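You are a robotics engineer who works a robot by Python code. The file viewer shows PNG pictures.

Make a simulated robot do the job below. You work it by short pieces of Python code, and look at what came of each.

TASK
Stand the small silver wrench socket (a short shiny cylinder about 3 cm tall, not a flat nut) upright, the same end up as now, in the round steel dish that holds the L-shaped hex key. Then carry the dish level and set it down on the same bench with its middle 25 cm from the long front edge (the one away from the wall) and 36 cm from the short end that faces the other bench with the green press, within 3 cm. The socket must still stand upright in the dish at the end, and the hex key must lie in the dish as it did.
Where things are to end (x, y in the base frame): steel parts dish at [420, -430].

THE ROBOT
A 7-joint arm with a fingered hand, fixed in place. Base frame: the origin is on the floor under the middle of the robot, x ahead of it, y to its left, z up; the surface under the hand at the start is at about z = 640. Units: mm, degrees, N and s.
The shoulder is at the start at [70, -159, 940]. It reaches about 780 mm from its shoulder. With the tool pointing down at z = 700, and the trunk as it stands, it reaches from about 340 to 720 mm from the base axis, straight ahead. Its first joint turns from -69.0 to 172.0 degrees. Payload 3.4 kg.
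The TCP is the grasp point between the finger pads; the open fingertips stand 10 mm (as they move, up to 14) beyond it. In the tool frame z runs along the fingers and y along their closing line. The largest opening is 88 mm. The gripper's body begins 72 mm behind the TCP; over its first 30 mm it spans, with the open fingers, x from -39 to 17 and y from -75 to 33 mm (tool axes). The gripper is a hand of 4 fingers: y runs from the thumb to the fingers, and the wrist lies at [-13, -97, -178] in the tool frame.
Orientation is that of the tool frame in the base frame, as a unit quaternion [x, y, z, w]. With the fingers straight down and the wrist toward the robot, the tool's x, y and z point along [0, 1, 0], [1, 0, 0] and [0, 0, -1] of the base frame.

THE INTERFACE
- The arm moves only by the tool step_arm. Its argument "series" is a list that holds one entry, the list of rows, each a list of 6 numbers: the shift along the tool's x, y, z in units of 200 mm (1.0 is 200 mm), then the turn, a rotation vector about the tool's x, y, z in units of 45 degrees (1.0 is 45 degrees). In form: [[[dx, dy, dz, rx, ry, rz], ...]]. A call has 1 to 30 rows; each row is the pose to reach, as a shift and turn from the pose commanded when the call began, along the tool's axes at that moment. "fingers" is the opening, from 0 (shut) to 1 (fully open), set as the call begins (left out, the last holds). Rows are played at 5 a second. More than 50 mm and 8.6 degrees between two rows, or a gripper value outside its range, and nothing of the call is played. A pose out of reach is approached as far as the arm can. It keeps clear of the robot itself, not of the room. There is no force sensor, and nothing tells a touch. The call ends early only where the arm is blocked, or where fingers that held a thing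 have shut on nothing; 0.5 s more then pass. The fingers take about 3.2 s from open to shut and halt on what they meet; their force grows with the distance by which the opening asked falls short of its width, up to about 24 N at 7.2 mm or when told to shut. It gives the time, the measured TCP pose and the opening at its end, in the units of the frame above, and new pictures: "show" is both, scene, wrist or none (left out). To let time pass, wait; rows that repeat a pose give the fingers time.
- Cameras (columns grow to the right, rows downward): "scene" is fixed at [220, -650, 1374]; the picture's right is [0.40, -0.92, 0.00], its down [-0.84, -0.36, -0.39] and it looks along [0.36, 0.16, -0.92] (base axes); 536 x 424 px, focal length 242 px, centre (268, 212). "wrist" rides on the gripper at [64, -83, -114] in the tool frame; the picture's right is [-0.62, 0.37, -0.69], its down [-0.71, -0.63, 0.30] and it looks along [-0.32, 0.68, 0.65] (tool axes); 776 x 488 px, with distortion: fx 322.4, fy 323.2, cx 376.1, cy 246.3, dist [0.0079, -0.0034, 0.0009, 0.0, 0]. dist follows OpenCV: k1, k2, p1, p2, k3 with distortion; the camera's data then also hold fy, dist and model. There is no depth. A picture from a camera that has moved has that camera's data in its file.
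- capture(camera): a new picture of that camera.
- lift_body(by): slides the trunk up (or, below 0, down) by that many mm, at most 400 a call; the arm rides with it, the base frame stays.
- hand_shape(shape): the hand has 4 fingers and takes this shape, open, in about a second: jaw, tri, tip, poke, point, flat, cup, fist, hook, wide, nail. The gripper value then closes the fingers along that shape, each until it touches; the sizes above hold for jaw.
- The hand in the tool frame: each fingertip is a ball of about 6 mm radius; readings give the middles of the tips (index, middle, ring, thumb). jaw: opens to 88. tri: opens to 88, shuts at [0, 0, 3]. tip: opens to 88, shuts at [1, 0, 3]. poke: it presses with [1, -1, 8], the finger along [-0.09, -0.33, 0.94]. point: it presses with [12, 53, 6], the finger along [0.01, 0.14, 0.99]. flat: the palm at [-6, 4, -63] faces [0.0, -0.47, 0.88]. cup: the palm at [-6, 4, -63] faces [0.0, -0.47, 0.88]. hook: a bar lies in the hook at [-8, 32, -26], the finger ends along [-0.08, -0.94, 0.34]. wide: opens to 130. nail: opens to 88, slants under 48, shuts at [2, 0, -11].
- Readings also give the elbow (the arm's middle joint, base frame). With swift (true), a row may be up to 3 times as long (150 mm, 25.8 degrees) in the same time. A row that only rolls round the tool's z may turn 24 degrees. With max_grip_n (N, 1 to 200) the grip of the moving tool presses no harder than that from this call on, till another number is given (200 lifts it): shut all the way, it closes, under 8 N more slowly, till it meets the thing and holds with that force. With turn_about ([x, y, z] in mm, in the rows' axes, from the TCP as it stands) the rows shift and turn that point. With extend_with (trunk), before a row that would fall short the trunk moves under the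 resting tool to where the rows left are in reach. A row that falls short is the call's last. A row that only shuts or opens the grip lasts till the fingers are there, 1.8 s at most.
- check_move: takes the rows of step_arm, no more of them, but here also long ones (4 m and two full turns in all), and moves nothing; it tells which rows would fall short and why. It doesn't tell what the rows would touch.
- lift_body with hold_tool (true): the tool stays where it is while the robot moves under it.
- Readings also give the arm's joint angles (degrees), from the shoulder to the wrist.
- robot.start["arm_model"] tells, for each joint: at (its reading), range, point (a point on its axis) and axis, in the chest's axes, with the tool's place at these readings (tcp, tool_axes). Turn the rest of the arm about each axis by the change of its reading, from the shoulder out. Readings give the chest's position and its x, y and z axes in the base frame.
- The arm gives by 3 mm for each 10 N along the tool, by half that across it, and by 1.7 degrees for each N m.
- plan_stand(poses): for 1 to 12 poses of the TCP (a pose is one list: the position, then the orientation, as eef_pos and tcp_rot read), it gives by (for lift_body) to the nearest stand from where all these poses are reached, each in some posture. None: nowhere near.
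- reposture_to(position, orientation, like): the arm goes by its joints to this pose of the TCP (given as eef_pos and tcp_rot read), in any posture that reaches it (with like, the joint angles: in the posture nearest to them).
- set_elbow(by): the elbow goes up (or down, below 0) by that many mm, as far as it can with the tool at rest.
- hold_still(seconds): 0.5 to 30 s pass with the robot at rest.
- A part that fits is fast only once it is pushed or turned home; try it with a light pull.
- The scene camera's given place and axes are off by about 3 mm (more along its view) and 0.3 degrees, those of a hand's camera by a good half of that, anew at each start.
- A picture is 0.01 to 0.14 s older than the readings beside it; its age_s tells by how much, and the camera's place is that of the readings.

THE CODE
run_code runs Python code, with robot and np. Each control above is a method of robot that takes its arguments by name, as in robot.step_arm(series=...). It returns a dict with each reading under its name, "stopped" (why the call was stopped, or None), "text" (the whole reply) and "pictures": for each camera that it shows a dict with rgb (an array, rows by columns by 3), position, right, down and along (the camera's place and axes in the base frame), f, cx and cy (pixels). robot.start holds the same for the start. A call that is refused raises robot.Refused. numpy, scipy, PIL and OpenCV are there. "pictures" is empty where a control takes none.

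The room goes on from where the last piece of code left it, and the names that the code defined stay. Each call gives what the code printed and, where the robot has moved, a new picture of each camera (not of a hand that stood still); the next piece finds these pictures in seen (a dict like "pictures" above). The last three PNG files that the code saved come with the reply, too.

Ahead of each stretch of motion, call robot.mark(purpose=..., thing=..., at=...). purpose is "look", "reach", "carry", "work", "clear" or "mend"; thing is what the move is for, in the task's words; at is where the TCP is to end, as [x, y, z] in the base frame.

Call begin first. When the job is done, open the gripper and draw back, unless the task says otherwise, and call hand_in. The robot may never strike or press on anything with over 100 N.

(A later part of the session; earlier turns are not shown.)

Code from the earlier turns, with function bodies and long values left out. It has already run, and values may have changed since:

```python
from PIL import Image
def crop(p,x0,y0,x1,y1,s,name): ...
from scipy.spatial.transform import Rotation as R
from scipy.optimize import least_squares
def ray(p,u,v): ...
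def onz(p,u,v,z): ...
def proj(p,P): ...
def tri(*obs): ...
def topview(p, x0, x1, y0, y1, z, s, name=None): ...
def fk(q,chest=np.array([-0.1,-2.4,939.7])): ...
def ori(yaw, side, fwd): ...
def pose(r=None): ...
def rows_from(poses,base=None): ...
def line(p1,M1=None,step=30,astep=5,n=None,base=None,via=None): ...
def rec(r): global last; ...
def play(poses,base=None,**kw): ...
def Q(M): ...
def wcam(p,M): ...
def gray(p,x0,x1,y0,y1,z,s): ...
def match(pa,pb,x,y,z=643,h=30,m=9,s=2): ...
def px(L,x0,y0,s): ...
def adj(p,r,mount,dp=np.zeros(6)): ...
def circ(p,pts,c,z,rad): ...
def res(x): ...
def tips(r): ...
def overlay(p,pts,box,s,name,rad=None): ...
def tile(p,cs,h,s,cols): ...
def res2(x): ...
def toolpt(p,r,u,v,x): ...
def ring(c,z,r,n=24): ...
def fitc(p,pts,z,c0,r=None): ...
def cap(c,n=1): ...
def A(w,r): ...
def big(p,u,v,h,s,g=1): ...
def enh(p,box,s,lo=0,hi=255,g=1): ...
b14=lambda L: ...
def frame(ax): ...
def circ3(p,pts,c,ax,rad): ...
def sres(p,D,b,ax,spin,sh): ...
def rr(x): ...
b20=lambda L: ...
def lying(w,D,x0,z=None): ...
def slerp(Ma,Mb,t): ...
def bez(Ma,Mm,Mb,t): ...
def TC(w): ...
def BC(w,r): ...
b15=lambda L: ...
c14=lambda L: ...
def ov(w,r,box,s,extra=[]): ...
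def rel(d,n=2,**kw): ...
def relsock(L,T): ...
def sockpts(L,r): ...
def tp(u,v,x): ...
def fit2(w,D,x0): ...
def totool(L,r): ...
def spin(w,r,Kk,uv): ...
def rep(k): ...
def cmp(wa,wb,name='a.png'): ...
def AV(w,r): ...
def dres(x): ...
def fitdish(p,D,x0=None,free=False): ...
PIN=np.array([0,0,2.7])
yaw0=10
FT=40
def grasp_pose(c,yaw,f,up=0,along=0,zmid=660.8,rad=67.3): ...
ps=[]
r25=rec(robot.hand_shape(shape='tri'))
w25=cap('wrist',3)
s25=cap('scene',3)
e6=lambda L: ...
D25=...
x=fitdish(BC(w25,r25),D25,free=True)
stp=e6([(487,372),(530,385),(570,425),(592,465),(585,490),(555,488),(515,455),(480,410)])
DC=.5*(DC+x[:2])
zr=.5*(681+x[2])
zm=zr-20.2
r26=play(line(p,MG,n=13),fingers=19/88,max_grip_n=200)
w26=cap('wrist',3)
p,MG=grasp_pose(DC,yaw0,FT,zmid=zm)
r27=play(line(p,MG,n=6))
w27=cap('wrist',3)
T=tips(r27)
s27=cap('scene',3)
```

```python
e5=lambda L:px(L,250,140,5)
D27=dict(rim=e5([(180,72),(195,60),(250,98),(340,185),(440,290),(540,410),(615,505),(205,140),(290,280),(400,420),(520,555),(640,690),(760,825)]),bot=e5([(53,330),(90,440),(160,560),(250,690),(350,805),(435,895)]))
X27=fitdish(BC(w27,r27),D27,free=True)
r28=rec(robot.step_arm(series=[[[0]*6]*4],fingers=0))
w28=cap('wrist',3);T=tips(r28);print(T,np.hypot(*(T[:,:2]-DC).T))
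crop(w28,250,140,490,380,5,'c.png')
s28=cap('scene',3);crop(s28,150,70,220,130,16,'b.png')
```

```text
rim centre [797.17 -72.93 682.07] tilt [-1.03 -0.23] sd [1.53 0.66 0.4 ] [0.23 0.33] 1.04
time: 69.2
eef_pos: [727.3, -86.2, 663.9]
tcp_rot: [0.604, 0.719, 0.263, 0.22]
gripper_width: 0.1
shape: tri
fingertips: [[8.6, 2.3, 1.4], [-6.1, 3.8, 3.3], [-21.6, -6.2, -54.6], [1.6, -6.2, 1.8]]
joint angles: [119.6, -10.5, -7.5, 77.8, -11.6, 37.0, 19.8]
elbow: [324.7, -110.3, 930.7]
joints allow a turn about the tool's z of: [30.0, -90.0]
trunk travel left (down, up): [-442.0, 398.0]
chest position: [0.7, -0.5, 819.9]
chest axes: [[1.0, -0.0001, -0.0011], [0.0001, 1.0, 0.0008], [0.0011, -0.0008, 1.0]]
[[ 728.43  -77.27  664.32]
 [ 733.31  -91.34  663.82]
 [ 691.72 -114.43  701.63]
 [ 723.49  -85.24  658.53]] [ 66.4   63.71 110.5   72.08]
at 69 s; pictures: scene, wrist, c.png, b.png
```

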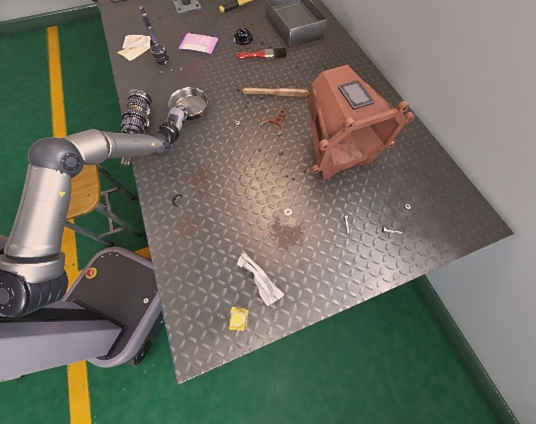

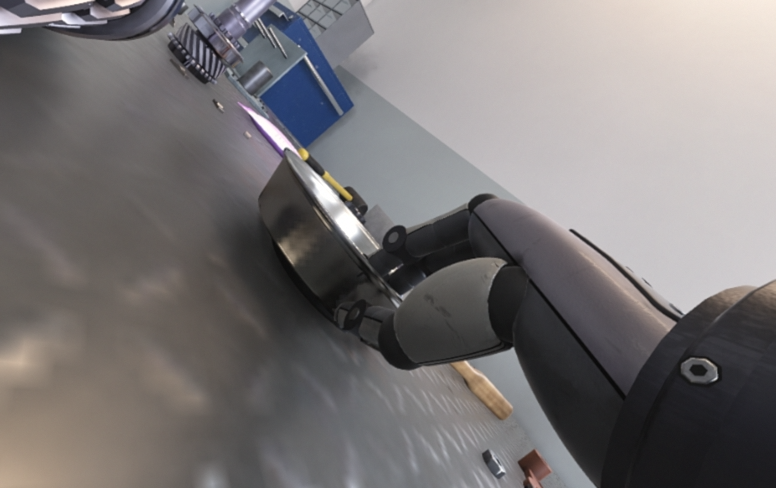

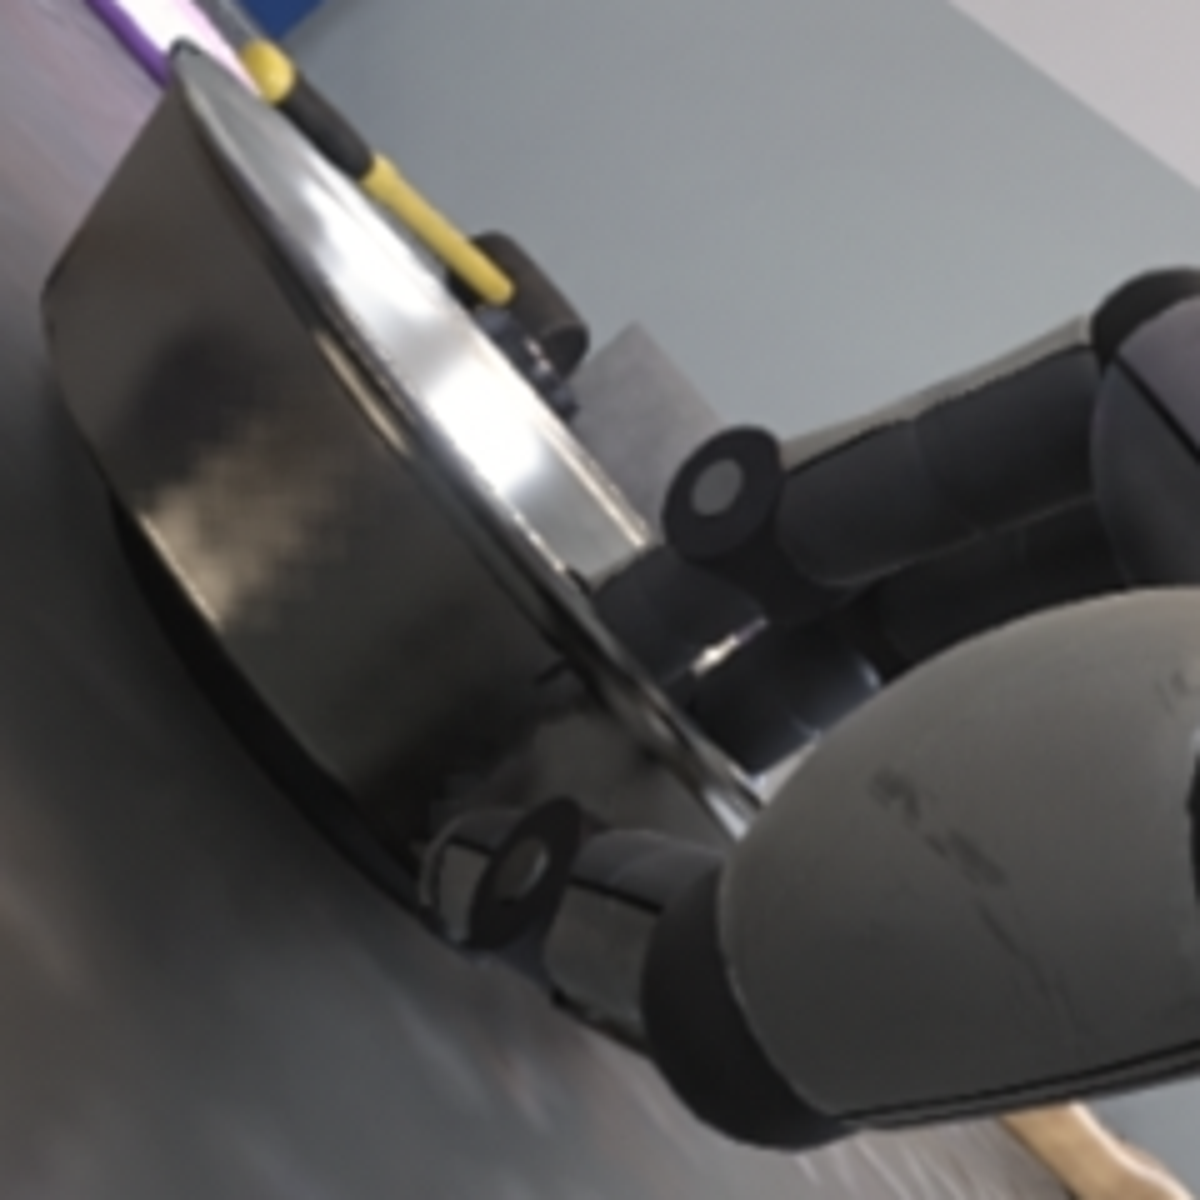

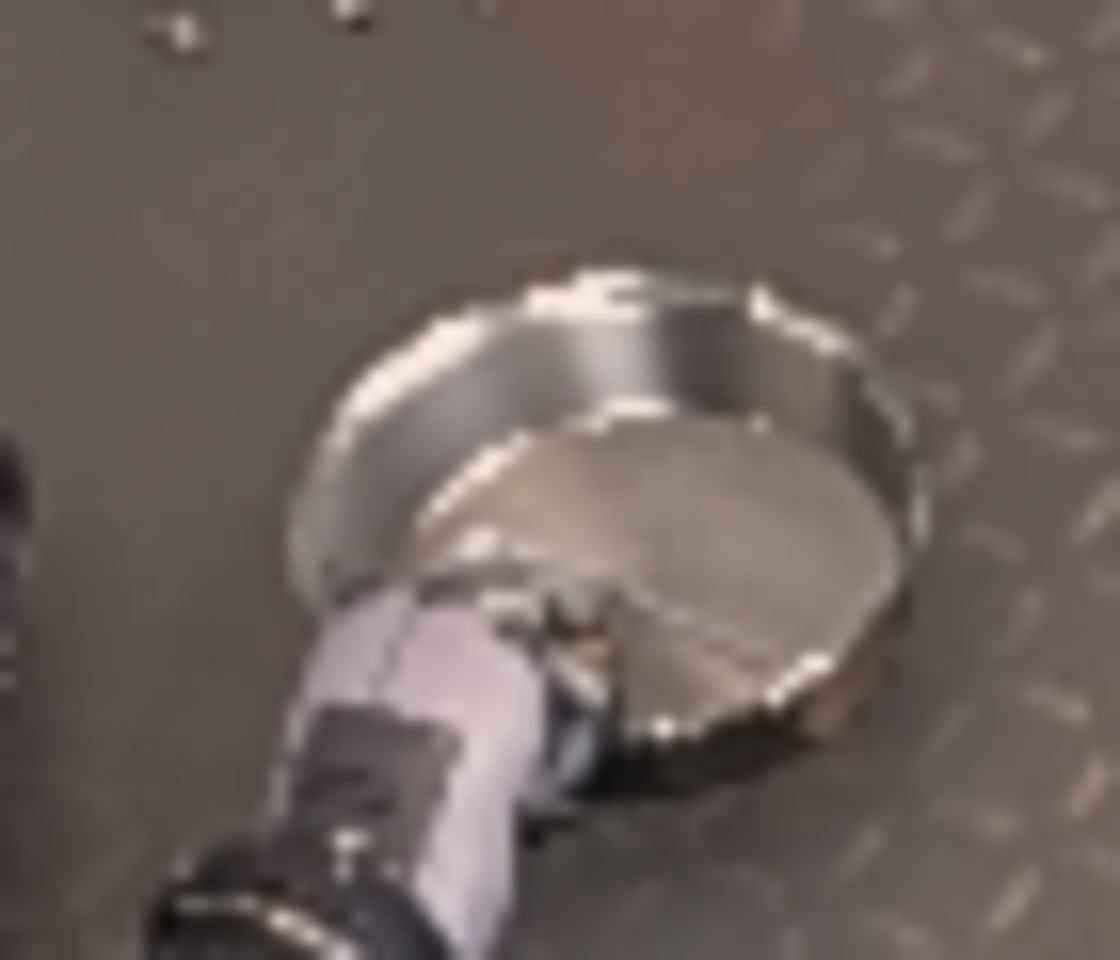

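```python
D28=dict(rim=e5([(170,52),(185,40),(240,78),(340,180),(440,290),(540,412),(645,535),(195,125),(280,265),(400,425),(520,560),(640,692),(750,808)]),bot=e5([(42,315),(80,430),(150,550),(240,680),(340,795),(410,865)]))
X28=fitdish(BC(w28,r28),D28,free=True)
robot.mark(purpose="carry",thing="round steel dish",at=list(map(float,grasp_pose([420,-430],-10,FT)[0])))
r29=rel([0,0,7],n=5)
w29=cap('wrist',3)
def blend(wa,wb,name='a.png',box=(250,130,490,380)):
    a,b=[enh(w,box,5,0,200,.7).mean(2) for w in(wa,wb)];Image.fromarray(np.dstack([a,b,b]).astype('uint8')).save(name)
blend(w28,w29);crop(w29,250,140,490,380,5,'c.png')
```

```text
rim centre [798.04 -70.67 681.18] tilt [-0.91 -0.52] sd [1.58 0.83 0.38] [0.2  0.36] 1.2
time: 70.4
eef_pos: [727.7, -85.9, 667.7]
tcp_rot: [0.604, 0.719, 0.263, 0.22]
gripper_width: 0.1
shape: tri
fingertips: [[10.4, 3.6, 1.7], [-6.1, 3.8, 3.3], [-20.2, -3.8, -53.6], [1.6, -6.2, 1.8]]
joint angles: [120.4, -10.5, -7.3, 78.0, -11.9, 36.4, 20.0]
elbow: [322.6, -110.9, 934.2]
joints allow a turn about the tool's z of: [30.0, -90.0]
trunk travel left (down, up): [-442.0, 398.0]
chest position: [1.1, -0.4, 819.9]
chest axes: [[1.0, 0.0, -0.0016], [0.0, 1.0, 0.0007], [0.0016, -0.0007, 1.0]]
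at 70 s; pictures: scene, wrist, a.png, c.png
```

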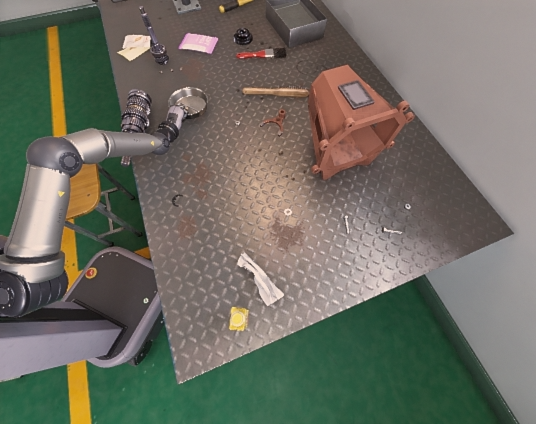

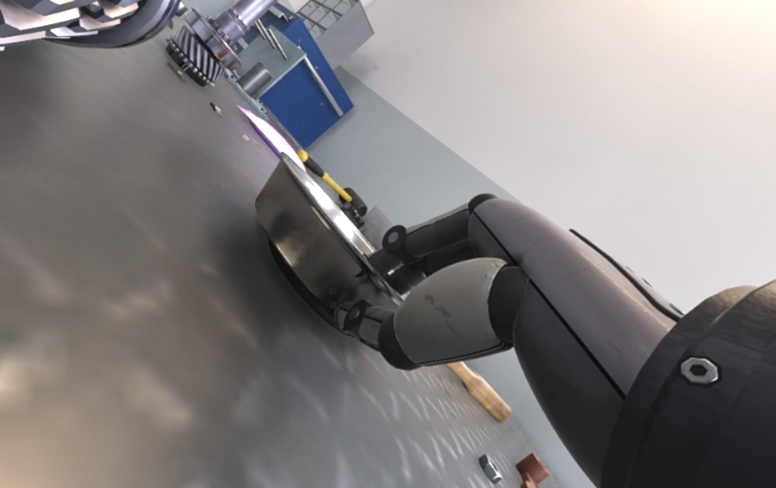

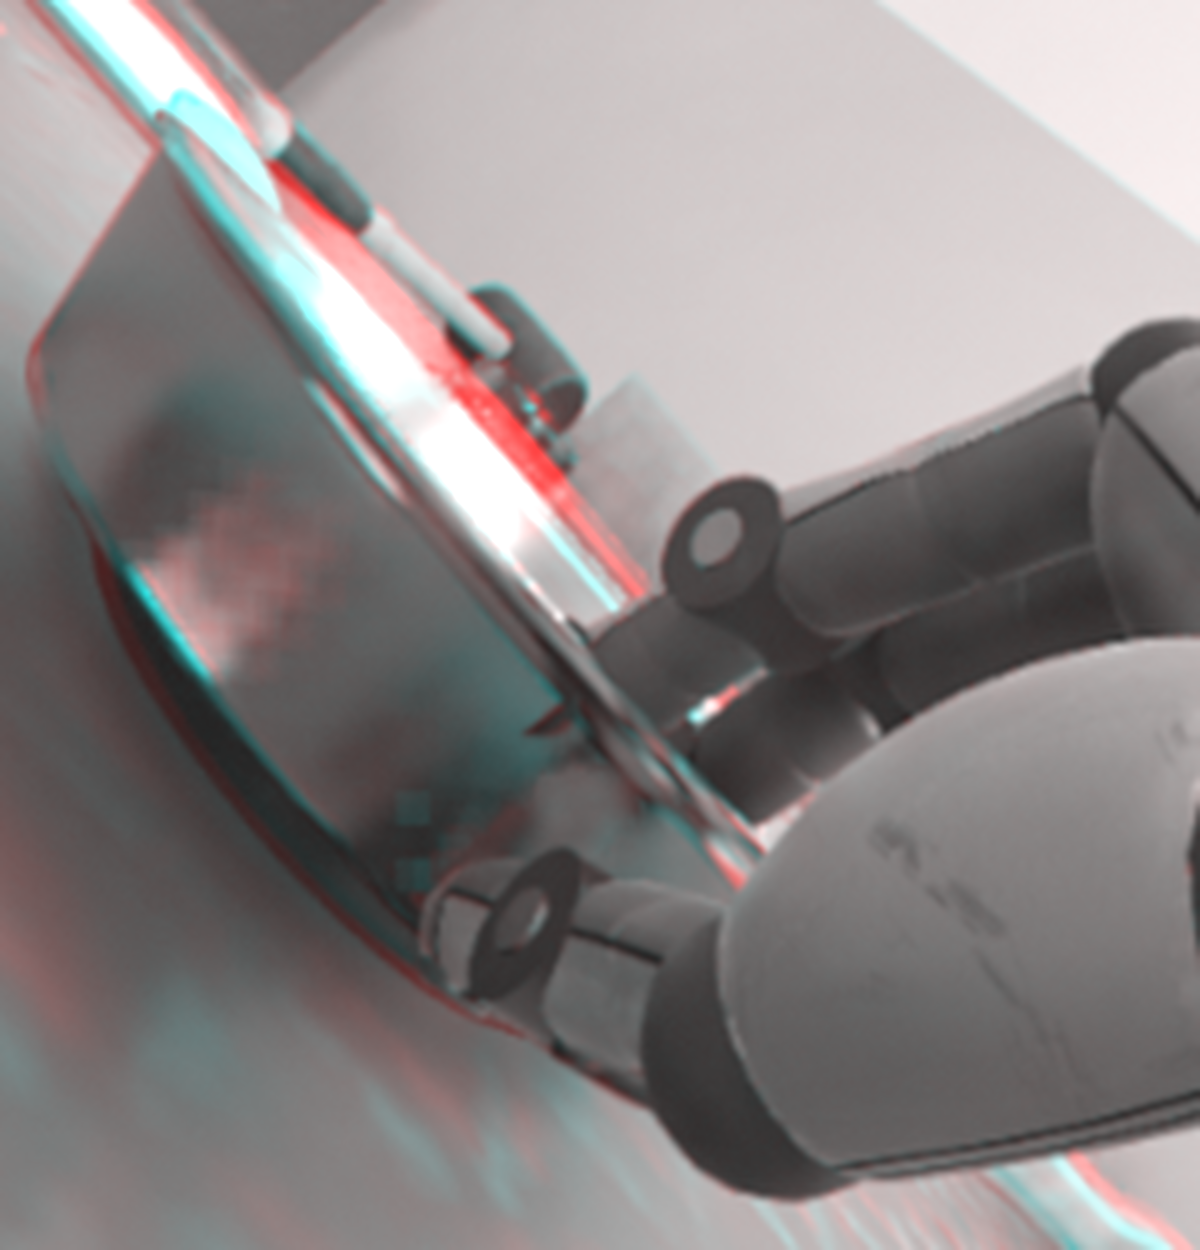

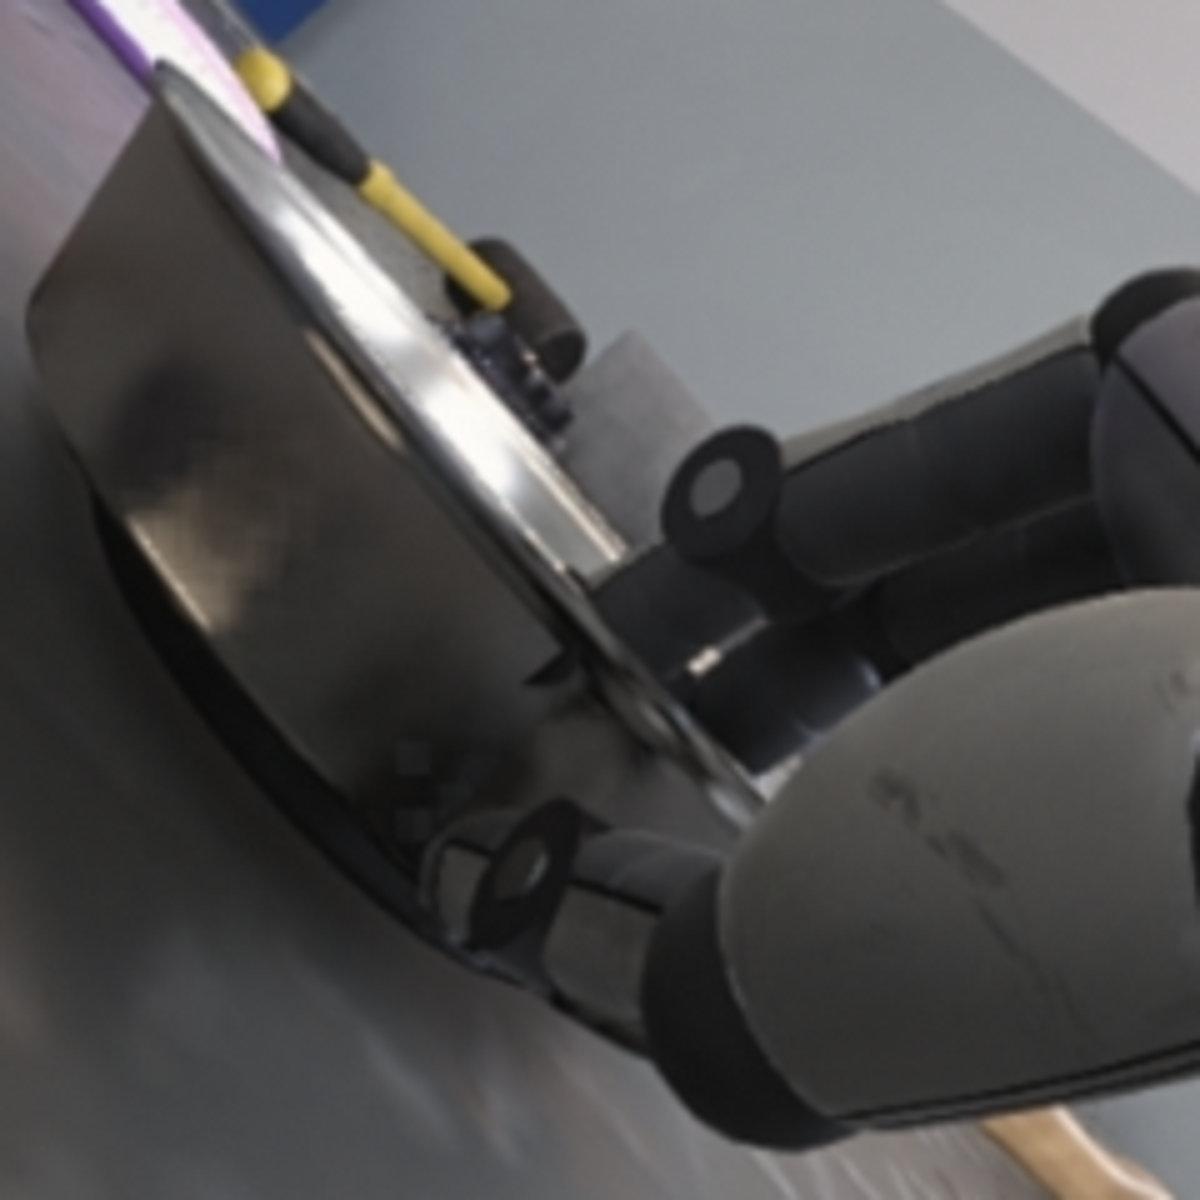

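```python
D29=dict(rim=e5([(152,72),(162,58),(215,100),(300,180),(420,305),(540,445),(625,550),(190,140),(280,275),(400,428),(520,565),(640,695),(750,805)]),bot=e5([(27,325),(68,438),(140,552),(232,678),(335,790),(410,862)]))
X29=fitdish(BC(w29,r29),D29,free=True)
def pitch(deg,d=(0,0,0),n=5,**kw):
    P,M=pose();M1=M@R.from_euler('x',-deg,degrees=True).as_matrix()
    return play(line(P+M@PIN-M1@PIN+np.array(d,float),M1,n=n),**kw)
r30=pitch(8,(0,0,2),n=6)
w30=cap('wrist',3);blend(w29,w30);crop(w30,230,140,470,380,5,'c.png')
s30=cap('scene',3);crop(s30,150,70,220,130,16,'b.png')
```

```text
rim centre [800.8  -69.68 682.48] tilt [0.73 0.37] sd [1.55 0.76 0.38] [0.19 0.29] 0.8
time: 72.1
eef_pos: [727.3, -87.3, 669.4]
tcp_rot: [0.587, 0.701, 0.313, 0.258]
gripper_width: 0.1
shape: tri
fingertips: [[8.3, 2.8, 2.6], [-6.9, 5.3, 3.7], [-20.2, -3.8, -53.6], [1.6, -6.2, 1.8]]
joint angles: [118.0, -10.7, -8.0, 79.4, -7.5, 47.4, 17.0]
elbow: [326.4, -110.5, 924.2]
joints allow a turn about the tool's z of: [140.0, -110.0]
trunk travel left (down, up): [-442.0, 398.0]
chest position: [1.1, -0.4, 819.9]
chest axes: [[1.0, 0.0, -0.0017], [0.0, 1.0, 0.0007], [0.0017, -0.0007, 1.0]]
at 72 s; pictures: scene, wrist, a.png, c.png, b.png
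```

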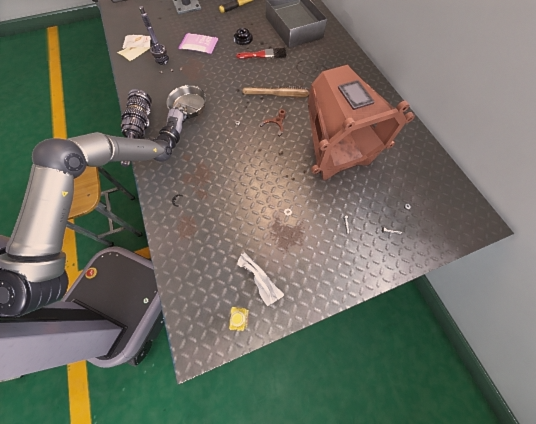

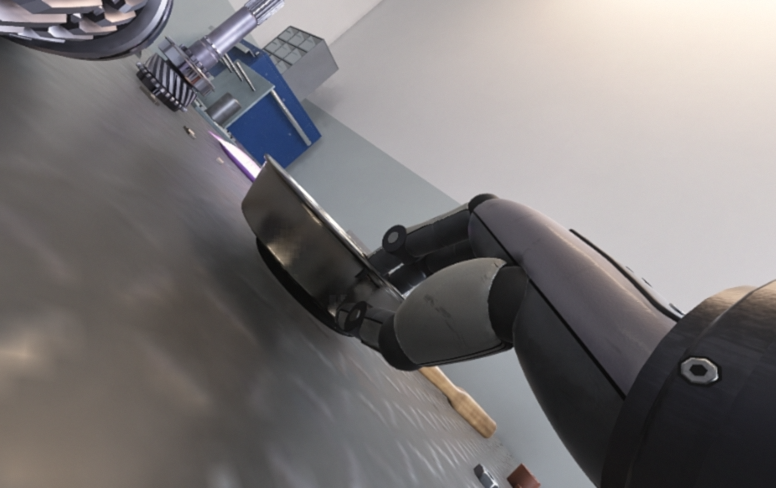

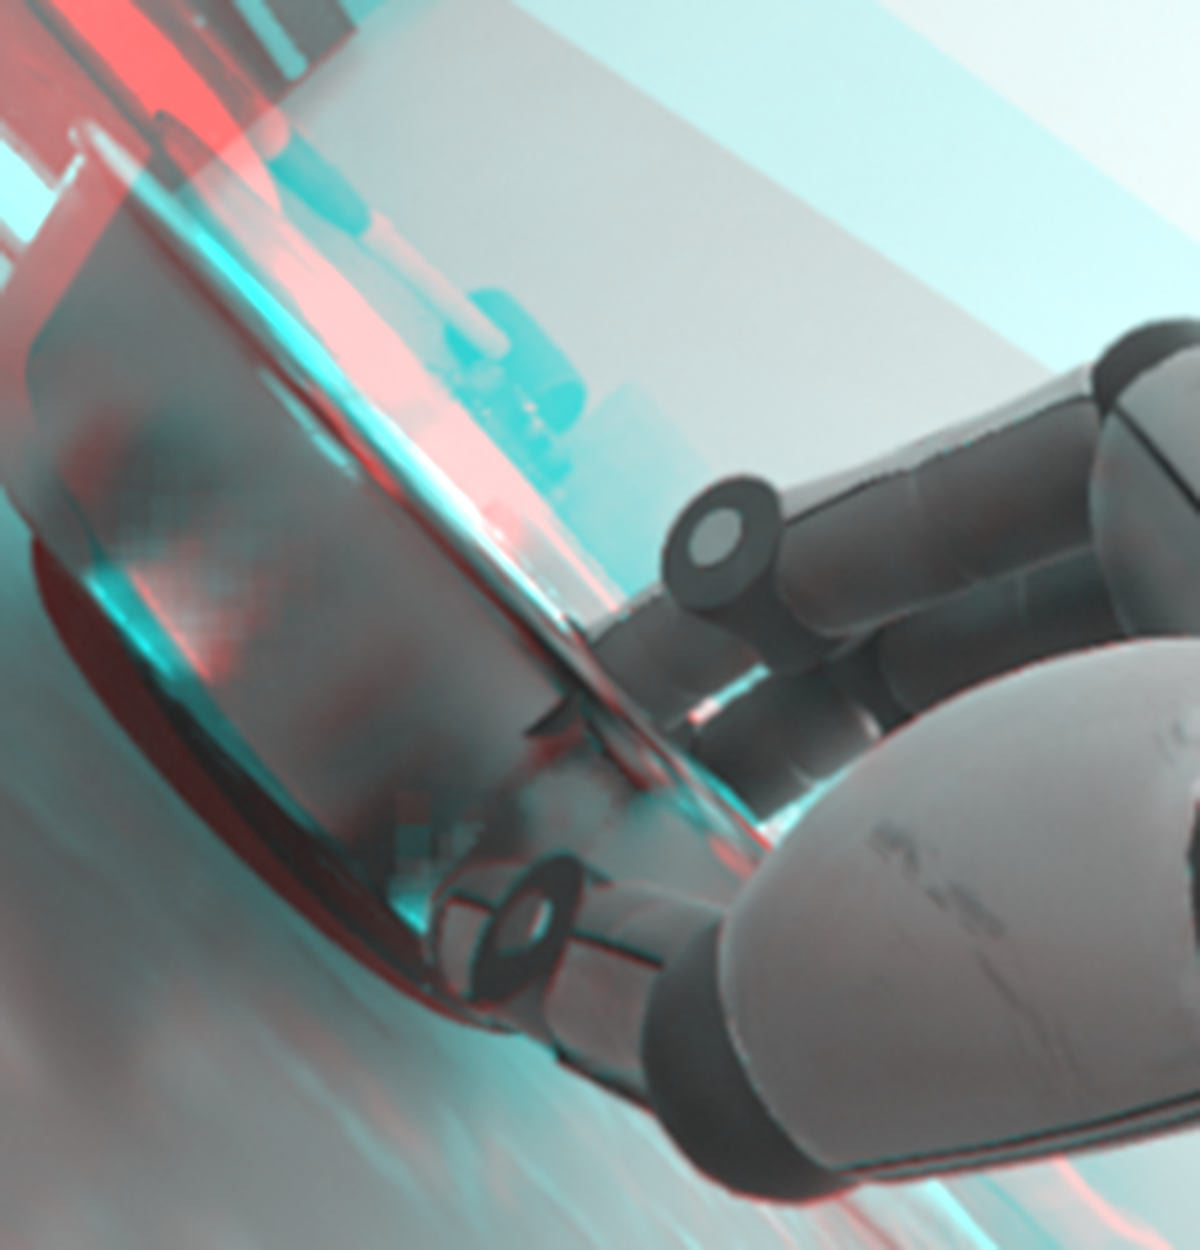

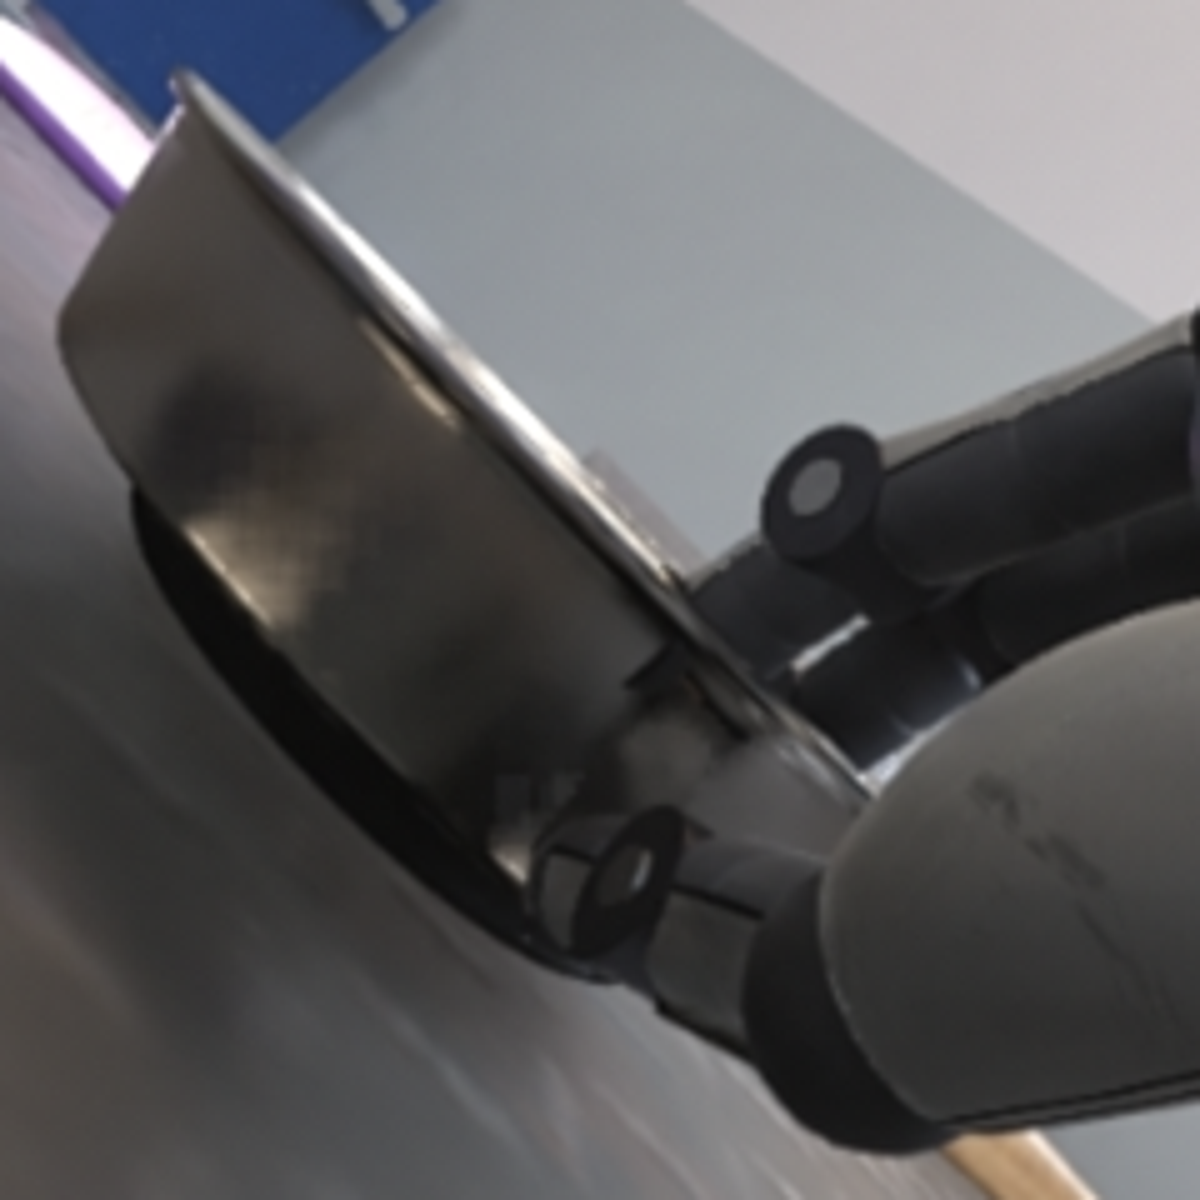

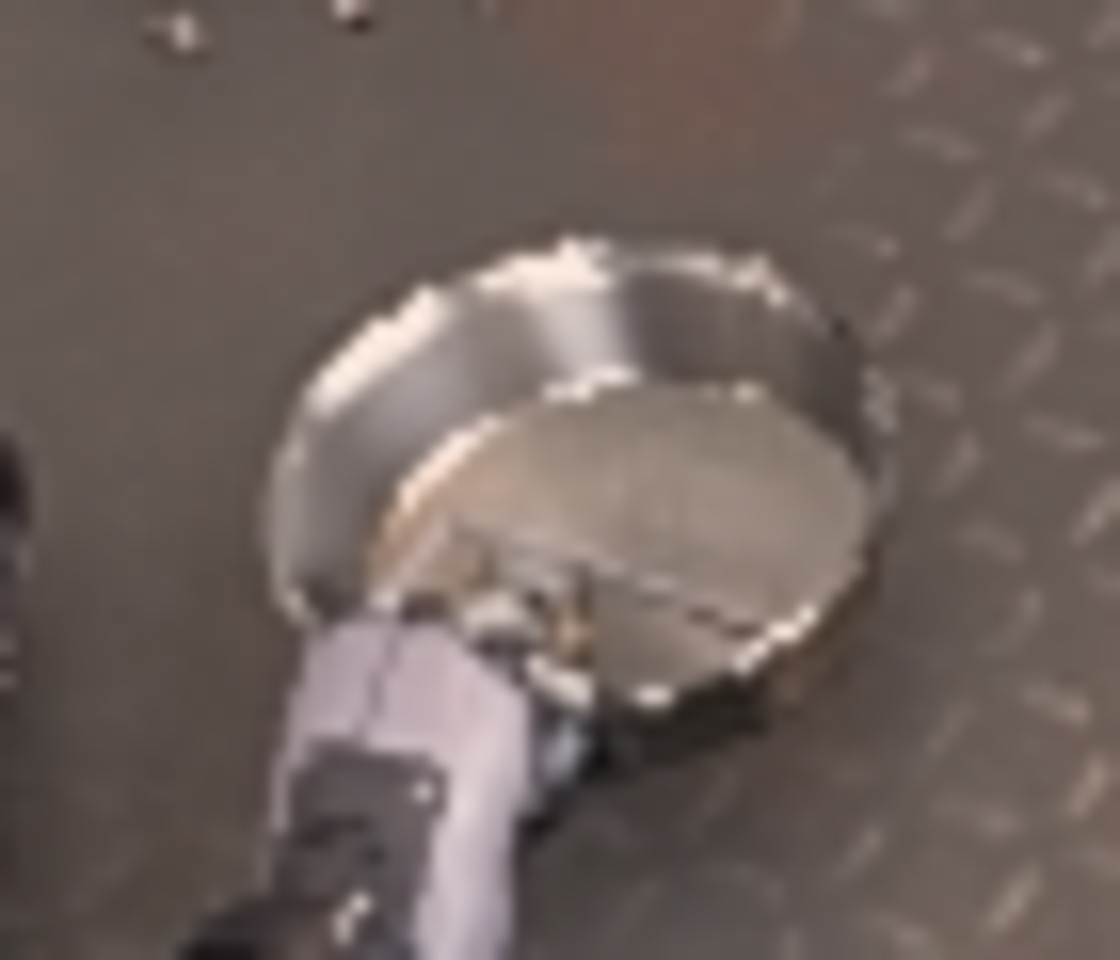

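```python
f5=lambda L:px(L,230,140,5)
D30=dict(rim=f5([(172,82),(182,68),(240,122),(330,210),(450,330),(560,448),(670,565),(215,135),(320,255),(440,378),(560,497),(690,622),(850,783)]),bot=f5([(58,335),(100,430),(185,535),(290,660),(400,780),(500,868)]))
X30=fitdish(BC(w30,r30),D30,x0=np.r_[800,-63,686,0,0],free=True)
def dishrep(X,r):
    P,M=pose(r);ax=np.r_[X[3:5],1];ax/=np.linalg.norm(ax);print('tool: centre',M.T@(X[:3]-P),'axis',np.degrees(np.arctan2((M.T@ax)[:2],-(M.T@ax)[2])),'| lowest foot',X[2]-39.7-48*np.hypot(*(X[3:5]-X27[3:5])))
for X,r in((X27,r27),(X28,r28),(X29,r29),(X30,r30)):dishrep(X,r)
```

```text
rim centre [785.36 -70.7  687.32] tilt [1.11 1.64] sd [1.72 1.94 0.3 ] [0.21 0.4 ] 1.4
tool: centre [ 0.71 65.52 32.52] axis [ 0.07 39.33] | lowest foot 642.3687327605746
tool: centre [ 3.08 66.46 33.41] axis [-0.36 39.14] | lowest foot 641.2226839560144
tool: centre [ 3.35 66.73 36.9 ] axis [ 0.41 40.9 ] | lowest foot 641.2268295365819
tool: centre [ 6.09 53.59 32.54] axis [ 2.66 49.23] | lowest foot 645.2428351827454
at 72 s; pictures: none, as the robot has not moved
```

```python
D27['foot']=e5([(120,525),(160,620),(230,720),(320,825),(400,905)])
D28['foot']=e5([(110,520),(150,615),(225,720),(320,830),(400,905)])
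D29['foot']=e5([(95,520),(135,625),(215,735),(310,838),(400,915),(490,975)])
D30['foot']=f5([(132,510),(160,600),(240,715),(340,825),(440,905),(540,965),(600,985)])
GP=np.array([1,-1.5,2.]) # grip point, tool frame
def fitrot(w,r,D,foot=None,prior=1.2,v=True):
    P0,M0=pose(r27);c0=M0.T@(np.r_[DC,681.2]-P0);a0=M0.T@[0,0,1.];p=TC(w);P,M=pose(r)
    def st(x):
        Rr=R.from_rotvec(np.radians(x[:3])).as_matrix();return GP+Rr@(c0-GP)+x[3:6],Rr@a0
    def f(x):
        c,ax=st(x);g=dict(rim=(0,75.5),bot=(-29.6,65.3),foot=tuple(x[6:8]) if foot is None else foot,flo=(-29.4,63.9));o=[x[3:6]/prior,(x[6:8]-[-39.7,47])/[1,10]]
        for n,pts in D.items():o.append(circ3(p,pts,c+g[n][0]*ax,ax,g[n][1])/.7)
        return np.concatenate(o)
    g=least_squares(f,np.r_[np.zeros(6)+1e-3,-39.7,47],loss='soft_l1',jac='3-point');c,ax=st(g.x);cb=P+M@c;ab=M@ax
    gb=P+M@GP
    if v:print('rot',g.x[:3],'shift',g.x[3:6],'| centre',cb,'lean x,y',np.degrees(ab[:2]),'az',np.degrees(np.arctan2(*(cb-gb)[1::-1])).round(1),'foot',g.x[6:],np.sqrt(np.mean(g.fun**2)).round(2))
    return c,ax
for w,r,D in((w27,r27,D27),(w28,r28,D28),(w29,r29,D29),(w30,r30,D30)):cd,ad=fitrot(w,r,D)
```

```text
rot [-0.98  0.44 -0.64] shift [-0.01  0.96  0.8 ] | centre [795.52 -73.49 682.38] lean x,y [-0.98 -0.1 ] az 9.6 foot [-39.86  45.88] 1.01
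rot [-1.09  1.73 -1.85] shift [0.02 1.17 1.02] | centre [795.42 -71.72 681.66] lean x,y [-0.8  -0.26] az 11.2 foot [-40.14  45.94] 1.18
rot [ 0.66  1.24 -2.12] shift [0.03 1.68 1.78] | centre [797.25 -71.1  683.13] lean x,y [0.81 0.61] az 11.2 foot [-40.62  45.94] 1.06
rot [ 5.41  1.51 -5.9 ] shift [ 0.06  0.87 -0.05] | centre [793.27 -68.45 689.28] lean x,y [-2.65  2.26] az 15.1 foot [-42.23  43.7 ] 1.19
at 72 s; pictures: none, as the robot has not moved
```

```python
cd,ad=fitrot(w30,r30,D30,foot=(-40,45.9))
r31=rel([-2,-2,9],n=5)
w31=cap('wrist',3);blend(w30,w31,box=(230,130,470,380));crop(w31,230,140,470,380,5,'c.png')
```

```text
rot [ 8.81  5.79 -7.23] shift [-0.14 -0.34 -3.52] | centre [789.97 -65.26 686.73] lean x,y [1.11 0.96] az 18.6 foot [-39.7  47. ] 2.52
time: 73.6
eef_pos: [724.7, -88.6, 679.4]
tcp_rot: [0.586, 0.7, 0.317, 0.259]
gripper_width: 0.1
shape: tri
fingertips: [[9.4, 3.2, 1.9], [-6.9, 5.3, 3.7], [-20.2, -3.8, -53.6], [1.6, -6.2, 1.8]]
joint angles: [119.9, -10.6, -7.8, 81.2, -7.9, 47.9, 17.5]
elbow: [319.9, -112.3, 935.0]
joints allow a turn about the tool's z of: [140.0, -110.0]
trunk travel left (down, up): [-442.0, 398.0]
chest position: [1.1, -0.4, 819.9]
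chest axes: [[1.0, 0.0, -0.0017], [0.0, 1.0, 0.0008], [0.0017, -0.0008, 1.0]]
at 74 s; pictures: scene, wrist, a.png, c.png
```

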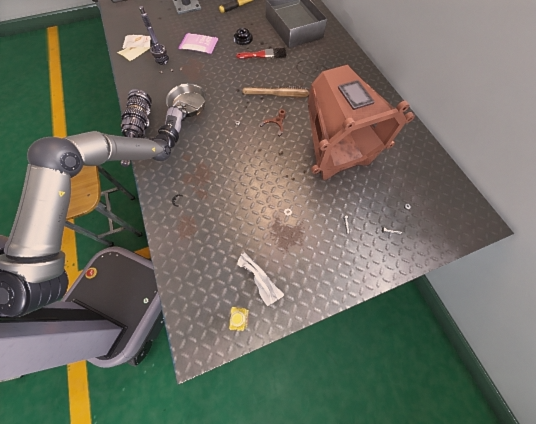

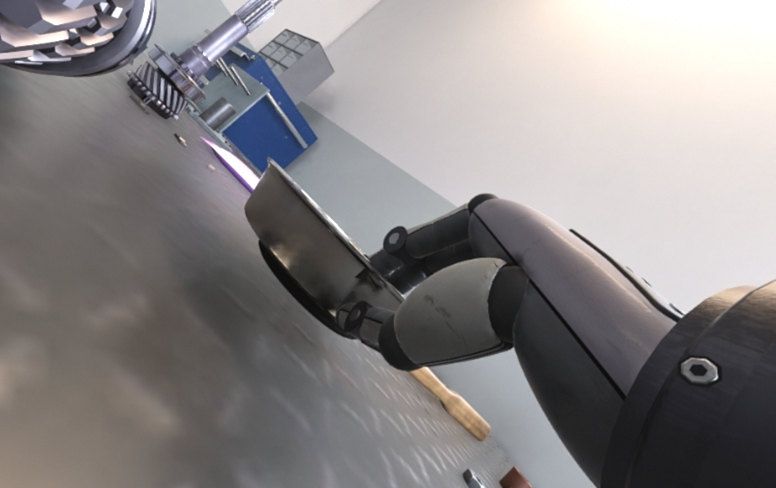

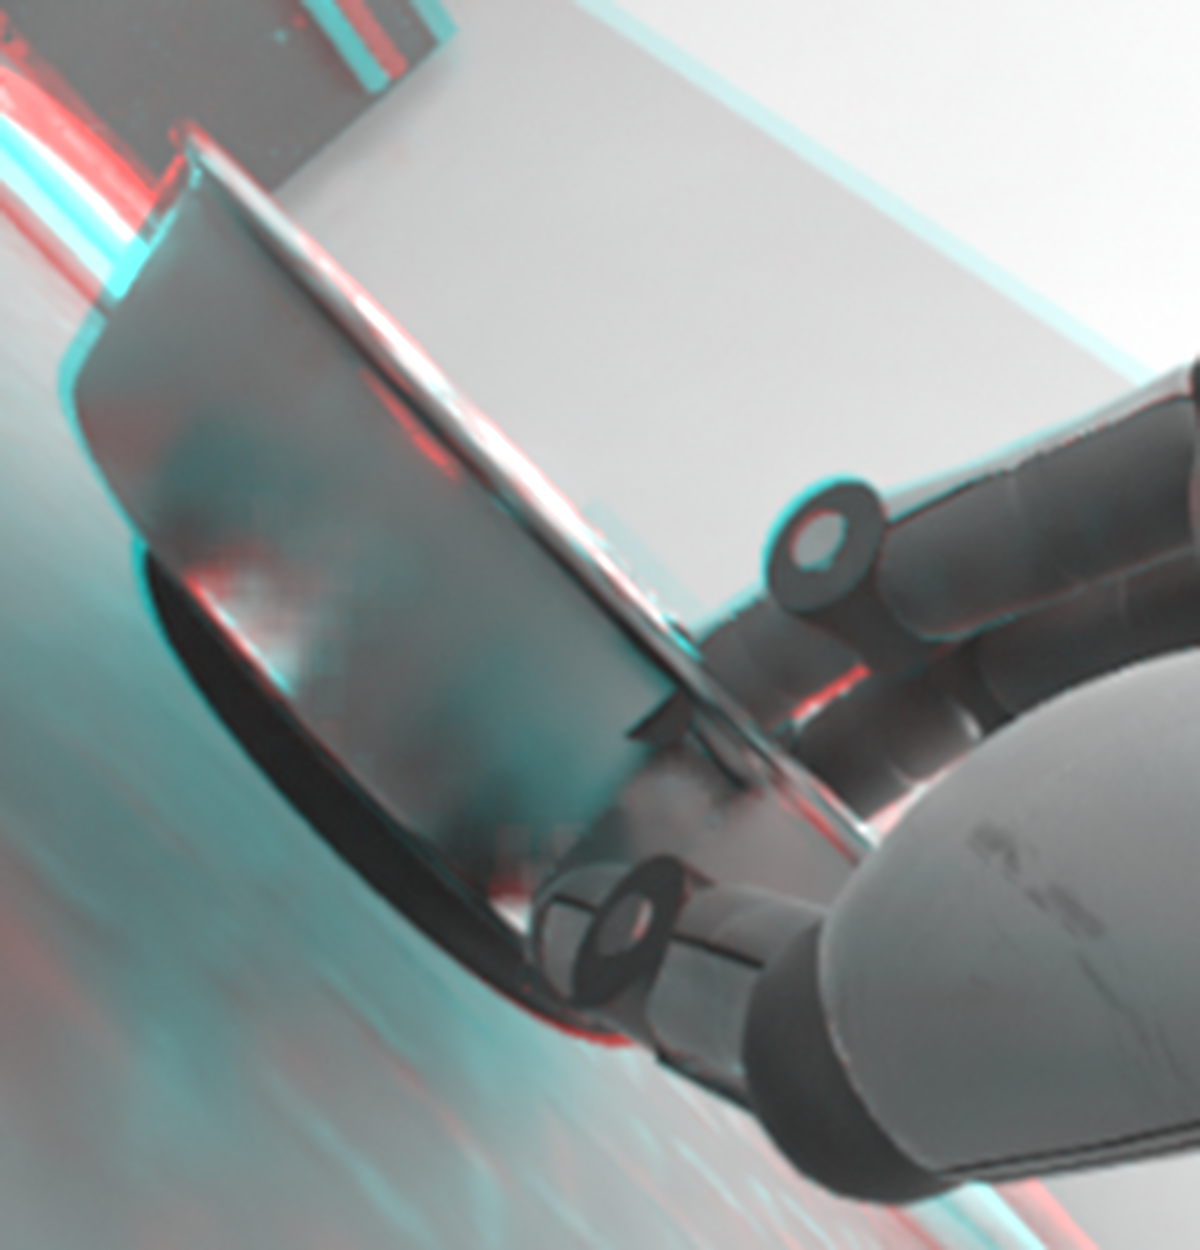

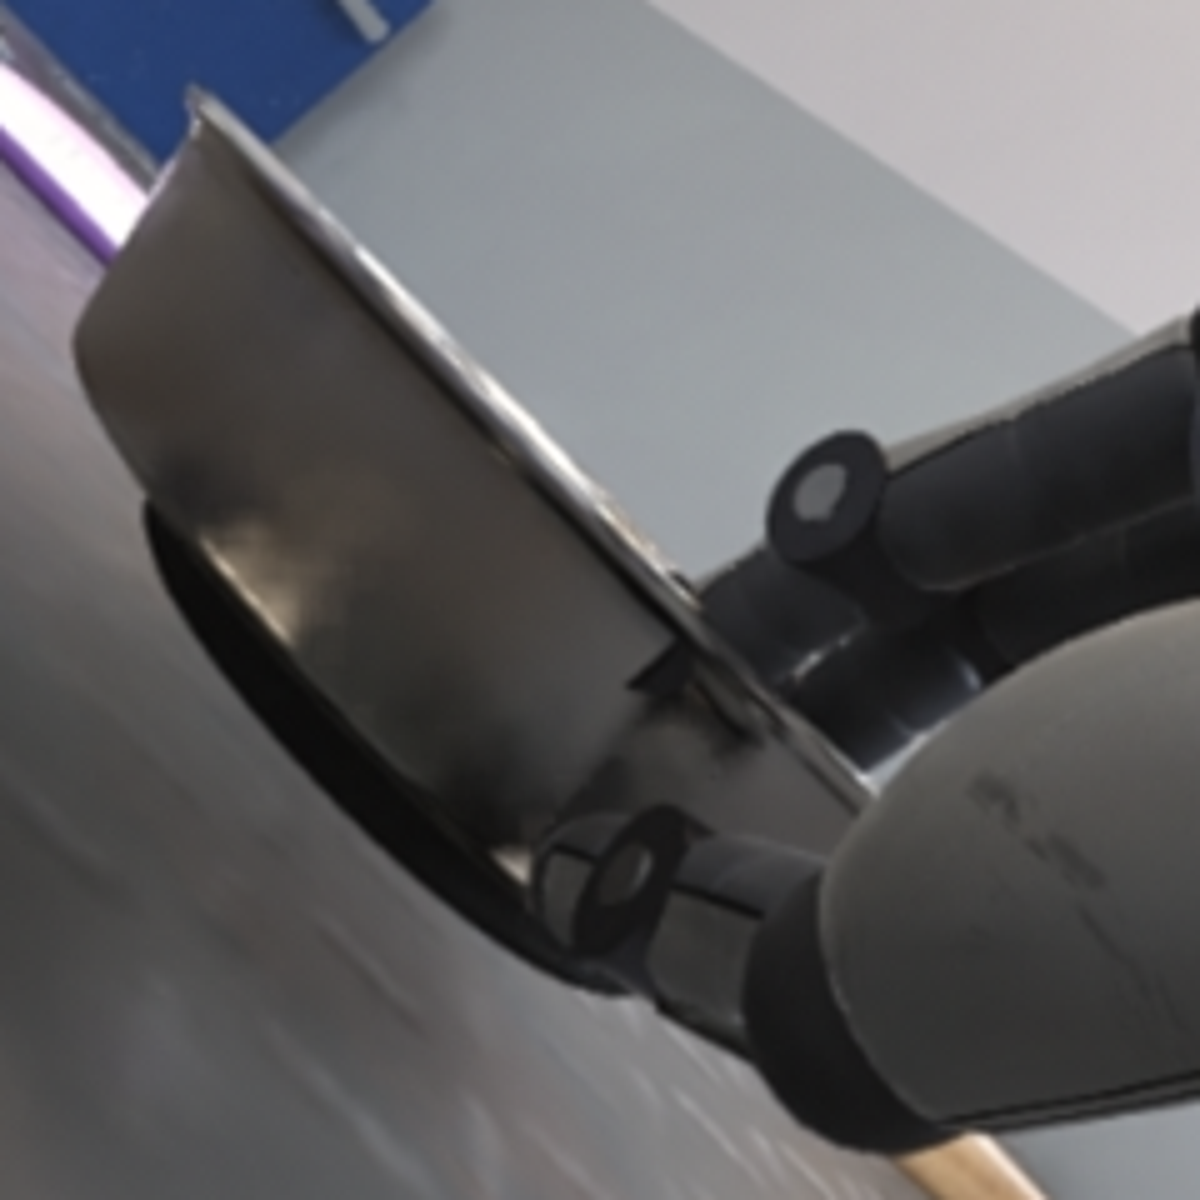

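```python
D31=dict(rim=f5([(188,100),(197,88),(260,145),(340,228),(450,340),(560,455),(660,560),(230,145),(330,255),(440,372),(560,495),(690,622),(850,783)]),bot=f5([(73,345),(112,440),(195,540),(295,660),(400,778),(500,868)]),foot=f5([(145,520),(175,610),(250,718),(345,825),(440,905),(540,970),(615,995)]))
cd,ad=fitrot(w31,r31,D31)
s31=cap('scene',3);crop(s31,150,70,220,130,16,'b.png')
P,M=pose();ab=M@ad+np.radians([0.8,0,0]);ab/=np.linalg.norm(ab)
lev=R.from_rotvec(np.cross(ab,[0,0,1.])).as_matrix();print(np.degrees(ab[:2]))
c0=P+M@cd;TG=np.array([420,-430.])
def carry_pose(t,z):
    Mi=R.from_euler('z',-20*t,degrees=True).as_matrix()@lev@M
    return np.r_[c0[:2]+t*(TG-c0[:2]),z]-Mi@cd,Mi
p1,M1=carry_pose(.33,709)
ps=line(p1,M1,step=20,via=[P+[-25,-24,10]])
c=robot.check_move(series=[rows_from(ps+[carry_pose(t,709) for t in np.linspace(.4,1,7)]+[carry_pose(1,681)])])['text'];print(c,p1,len(ps))
if c.startswith('every') and np.degrees(np.hypot(*ab[:2]))<4:
    r32=play(ps)
    w32=cap('wrist',3);blend(w31,w32,box=(230,130,470,380))
    s32=cap('scene',3);u,v=proj(s32,pose()[0]+pose()[1]@cd)[0].astype(int);crop(s32,u-35,v-30,u+35,v+30,16,'c.png')
```

```text
rot [ 8.49  2.09 -4.13] shift [-0.08 -1.24 -4.51] | centre [787.33 -72.08 697.65] lean x,y [0.32 1.08] az 13.9 foot [-40.94  42.72] 1.4
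[1.12 1.08]
every row is in reach
fingertips at the last pose, as now bent (base frame): [[360.0, -415.0, 665.0], [360.0, -431.0, 665.0], [308.0, -437.0, 697.0], [353.0, -422.0, 658.0]] [ 602.41 -199.09  689.22] 13
time: 76.8
eef_pos: [602.9, -199.1, 690.0]
tcp_rot: [0.624, 0.66, 0.312, 0.28]
gripper_width: 0.1
shape: tri
fingertips: [[5.8, 4.3, 2.5], [-7.0, 3.1, 3.4], [-20.2, -3.8, -53.6], [1.6, -6.2, 1.8]]
joint angles: [133.2, -4.5, -15.4, 115.7, -12.6, 70.9, 19.1]
elbow: [291.4, -143.5, 992.3]
joints allow a turn about the tool's z of: [360.0, -120.0]
trunk travel left (down, up): [-442.0, 398.0]
chest position: [0.8, -0.7, 820.4]
chest axes: [[1.0, 0.0, -0.0013], [0.0, 1.0, 0.0011], [0.0013, -0.0011, 1.0]]
at 77 s; pictures: scene, wrist, b.png, a.png, c.png
```

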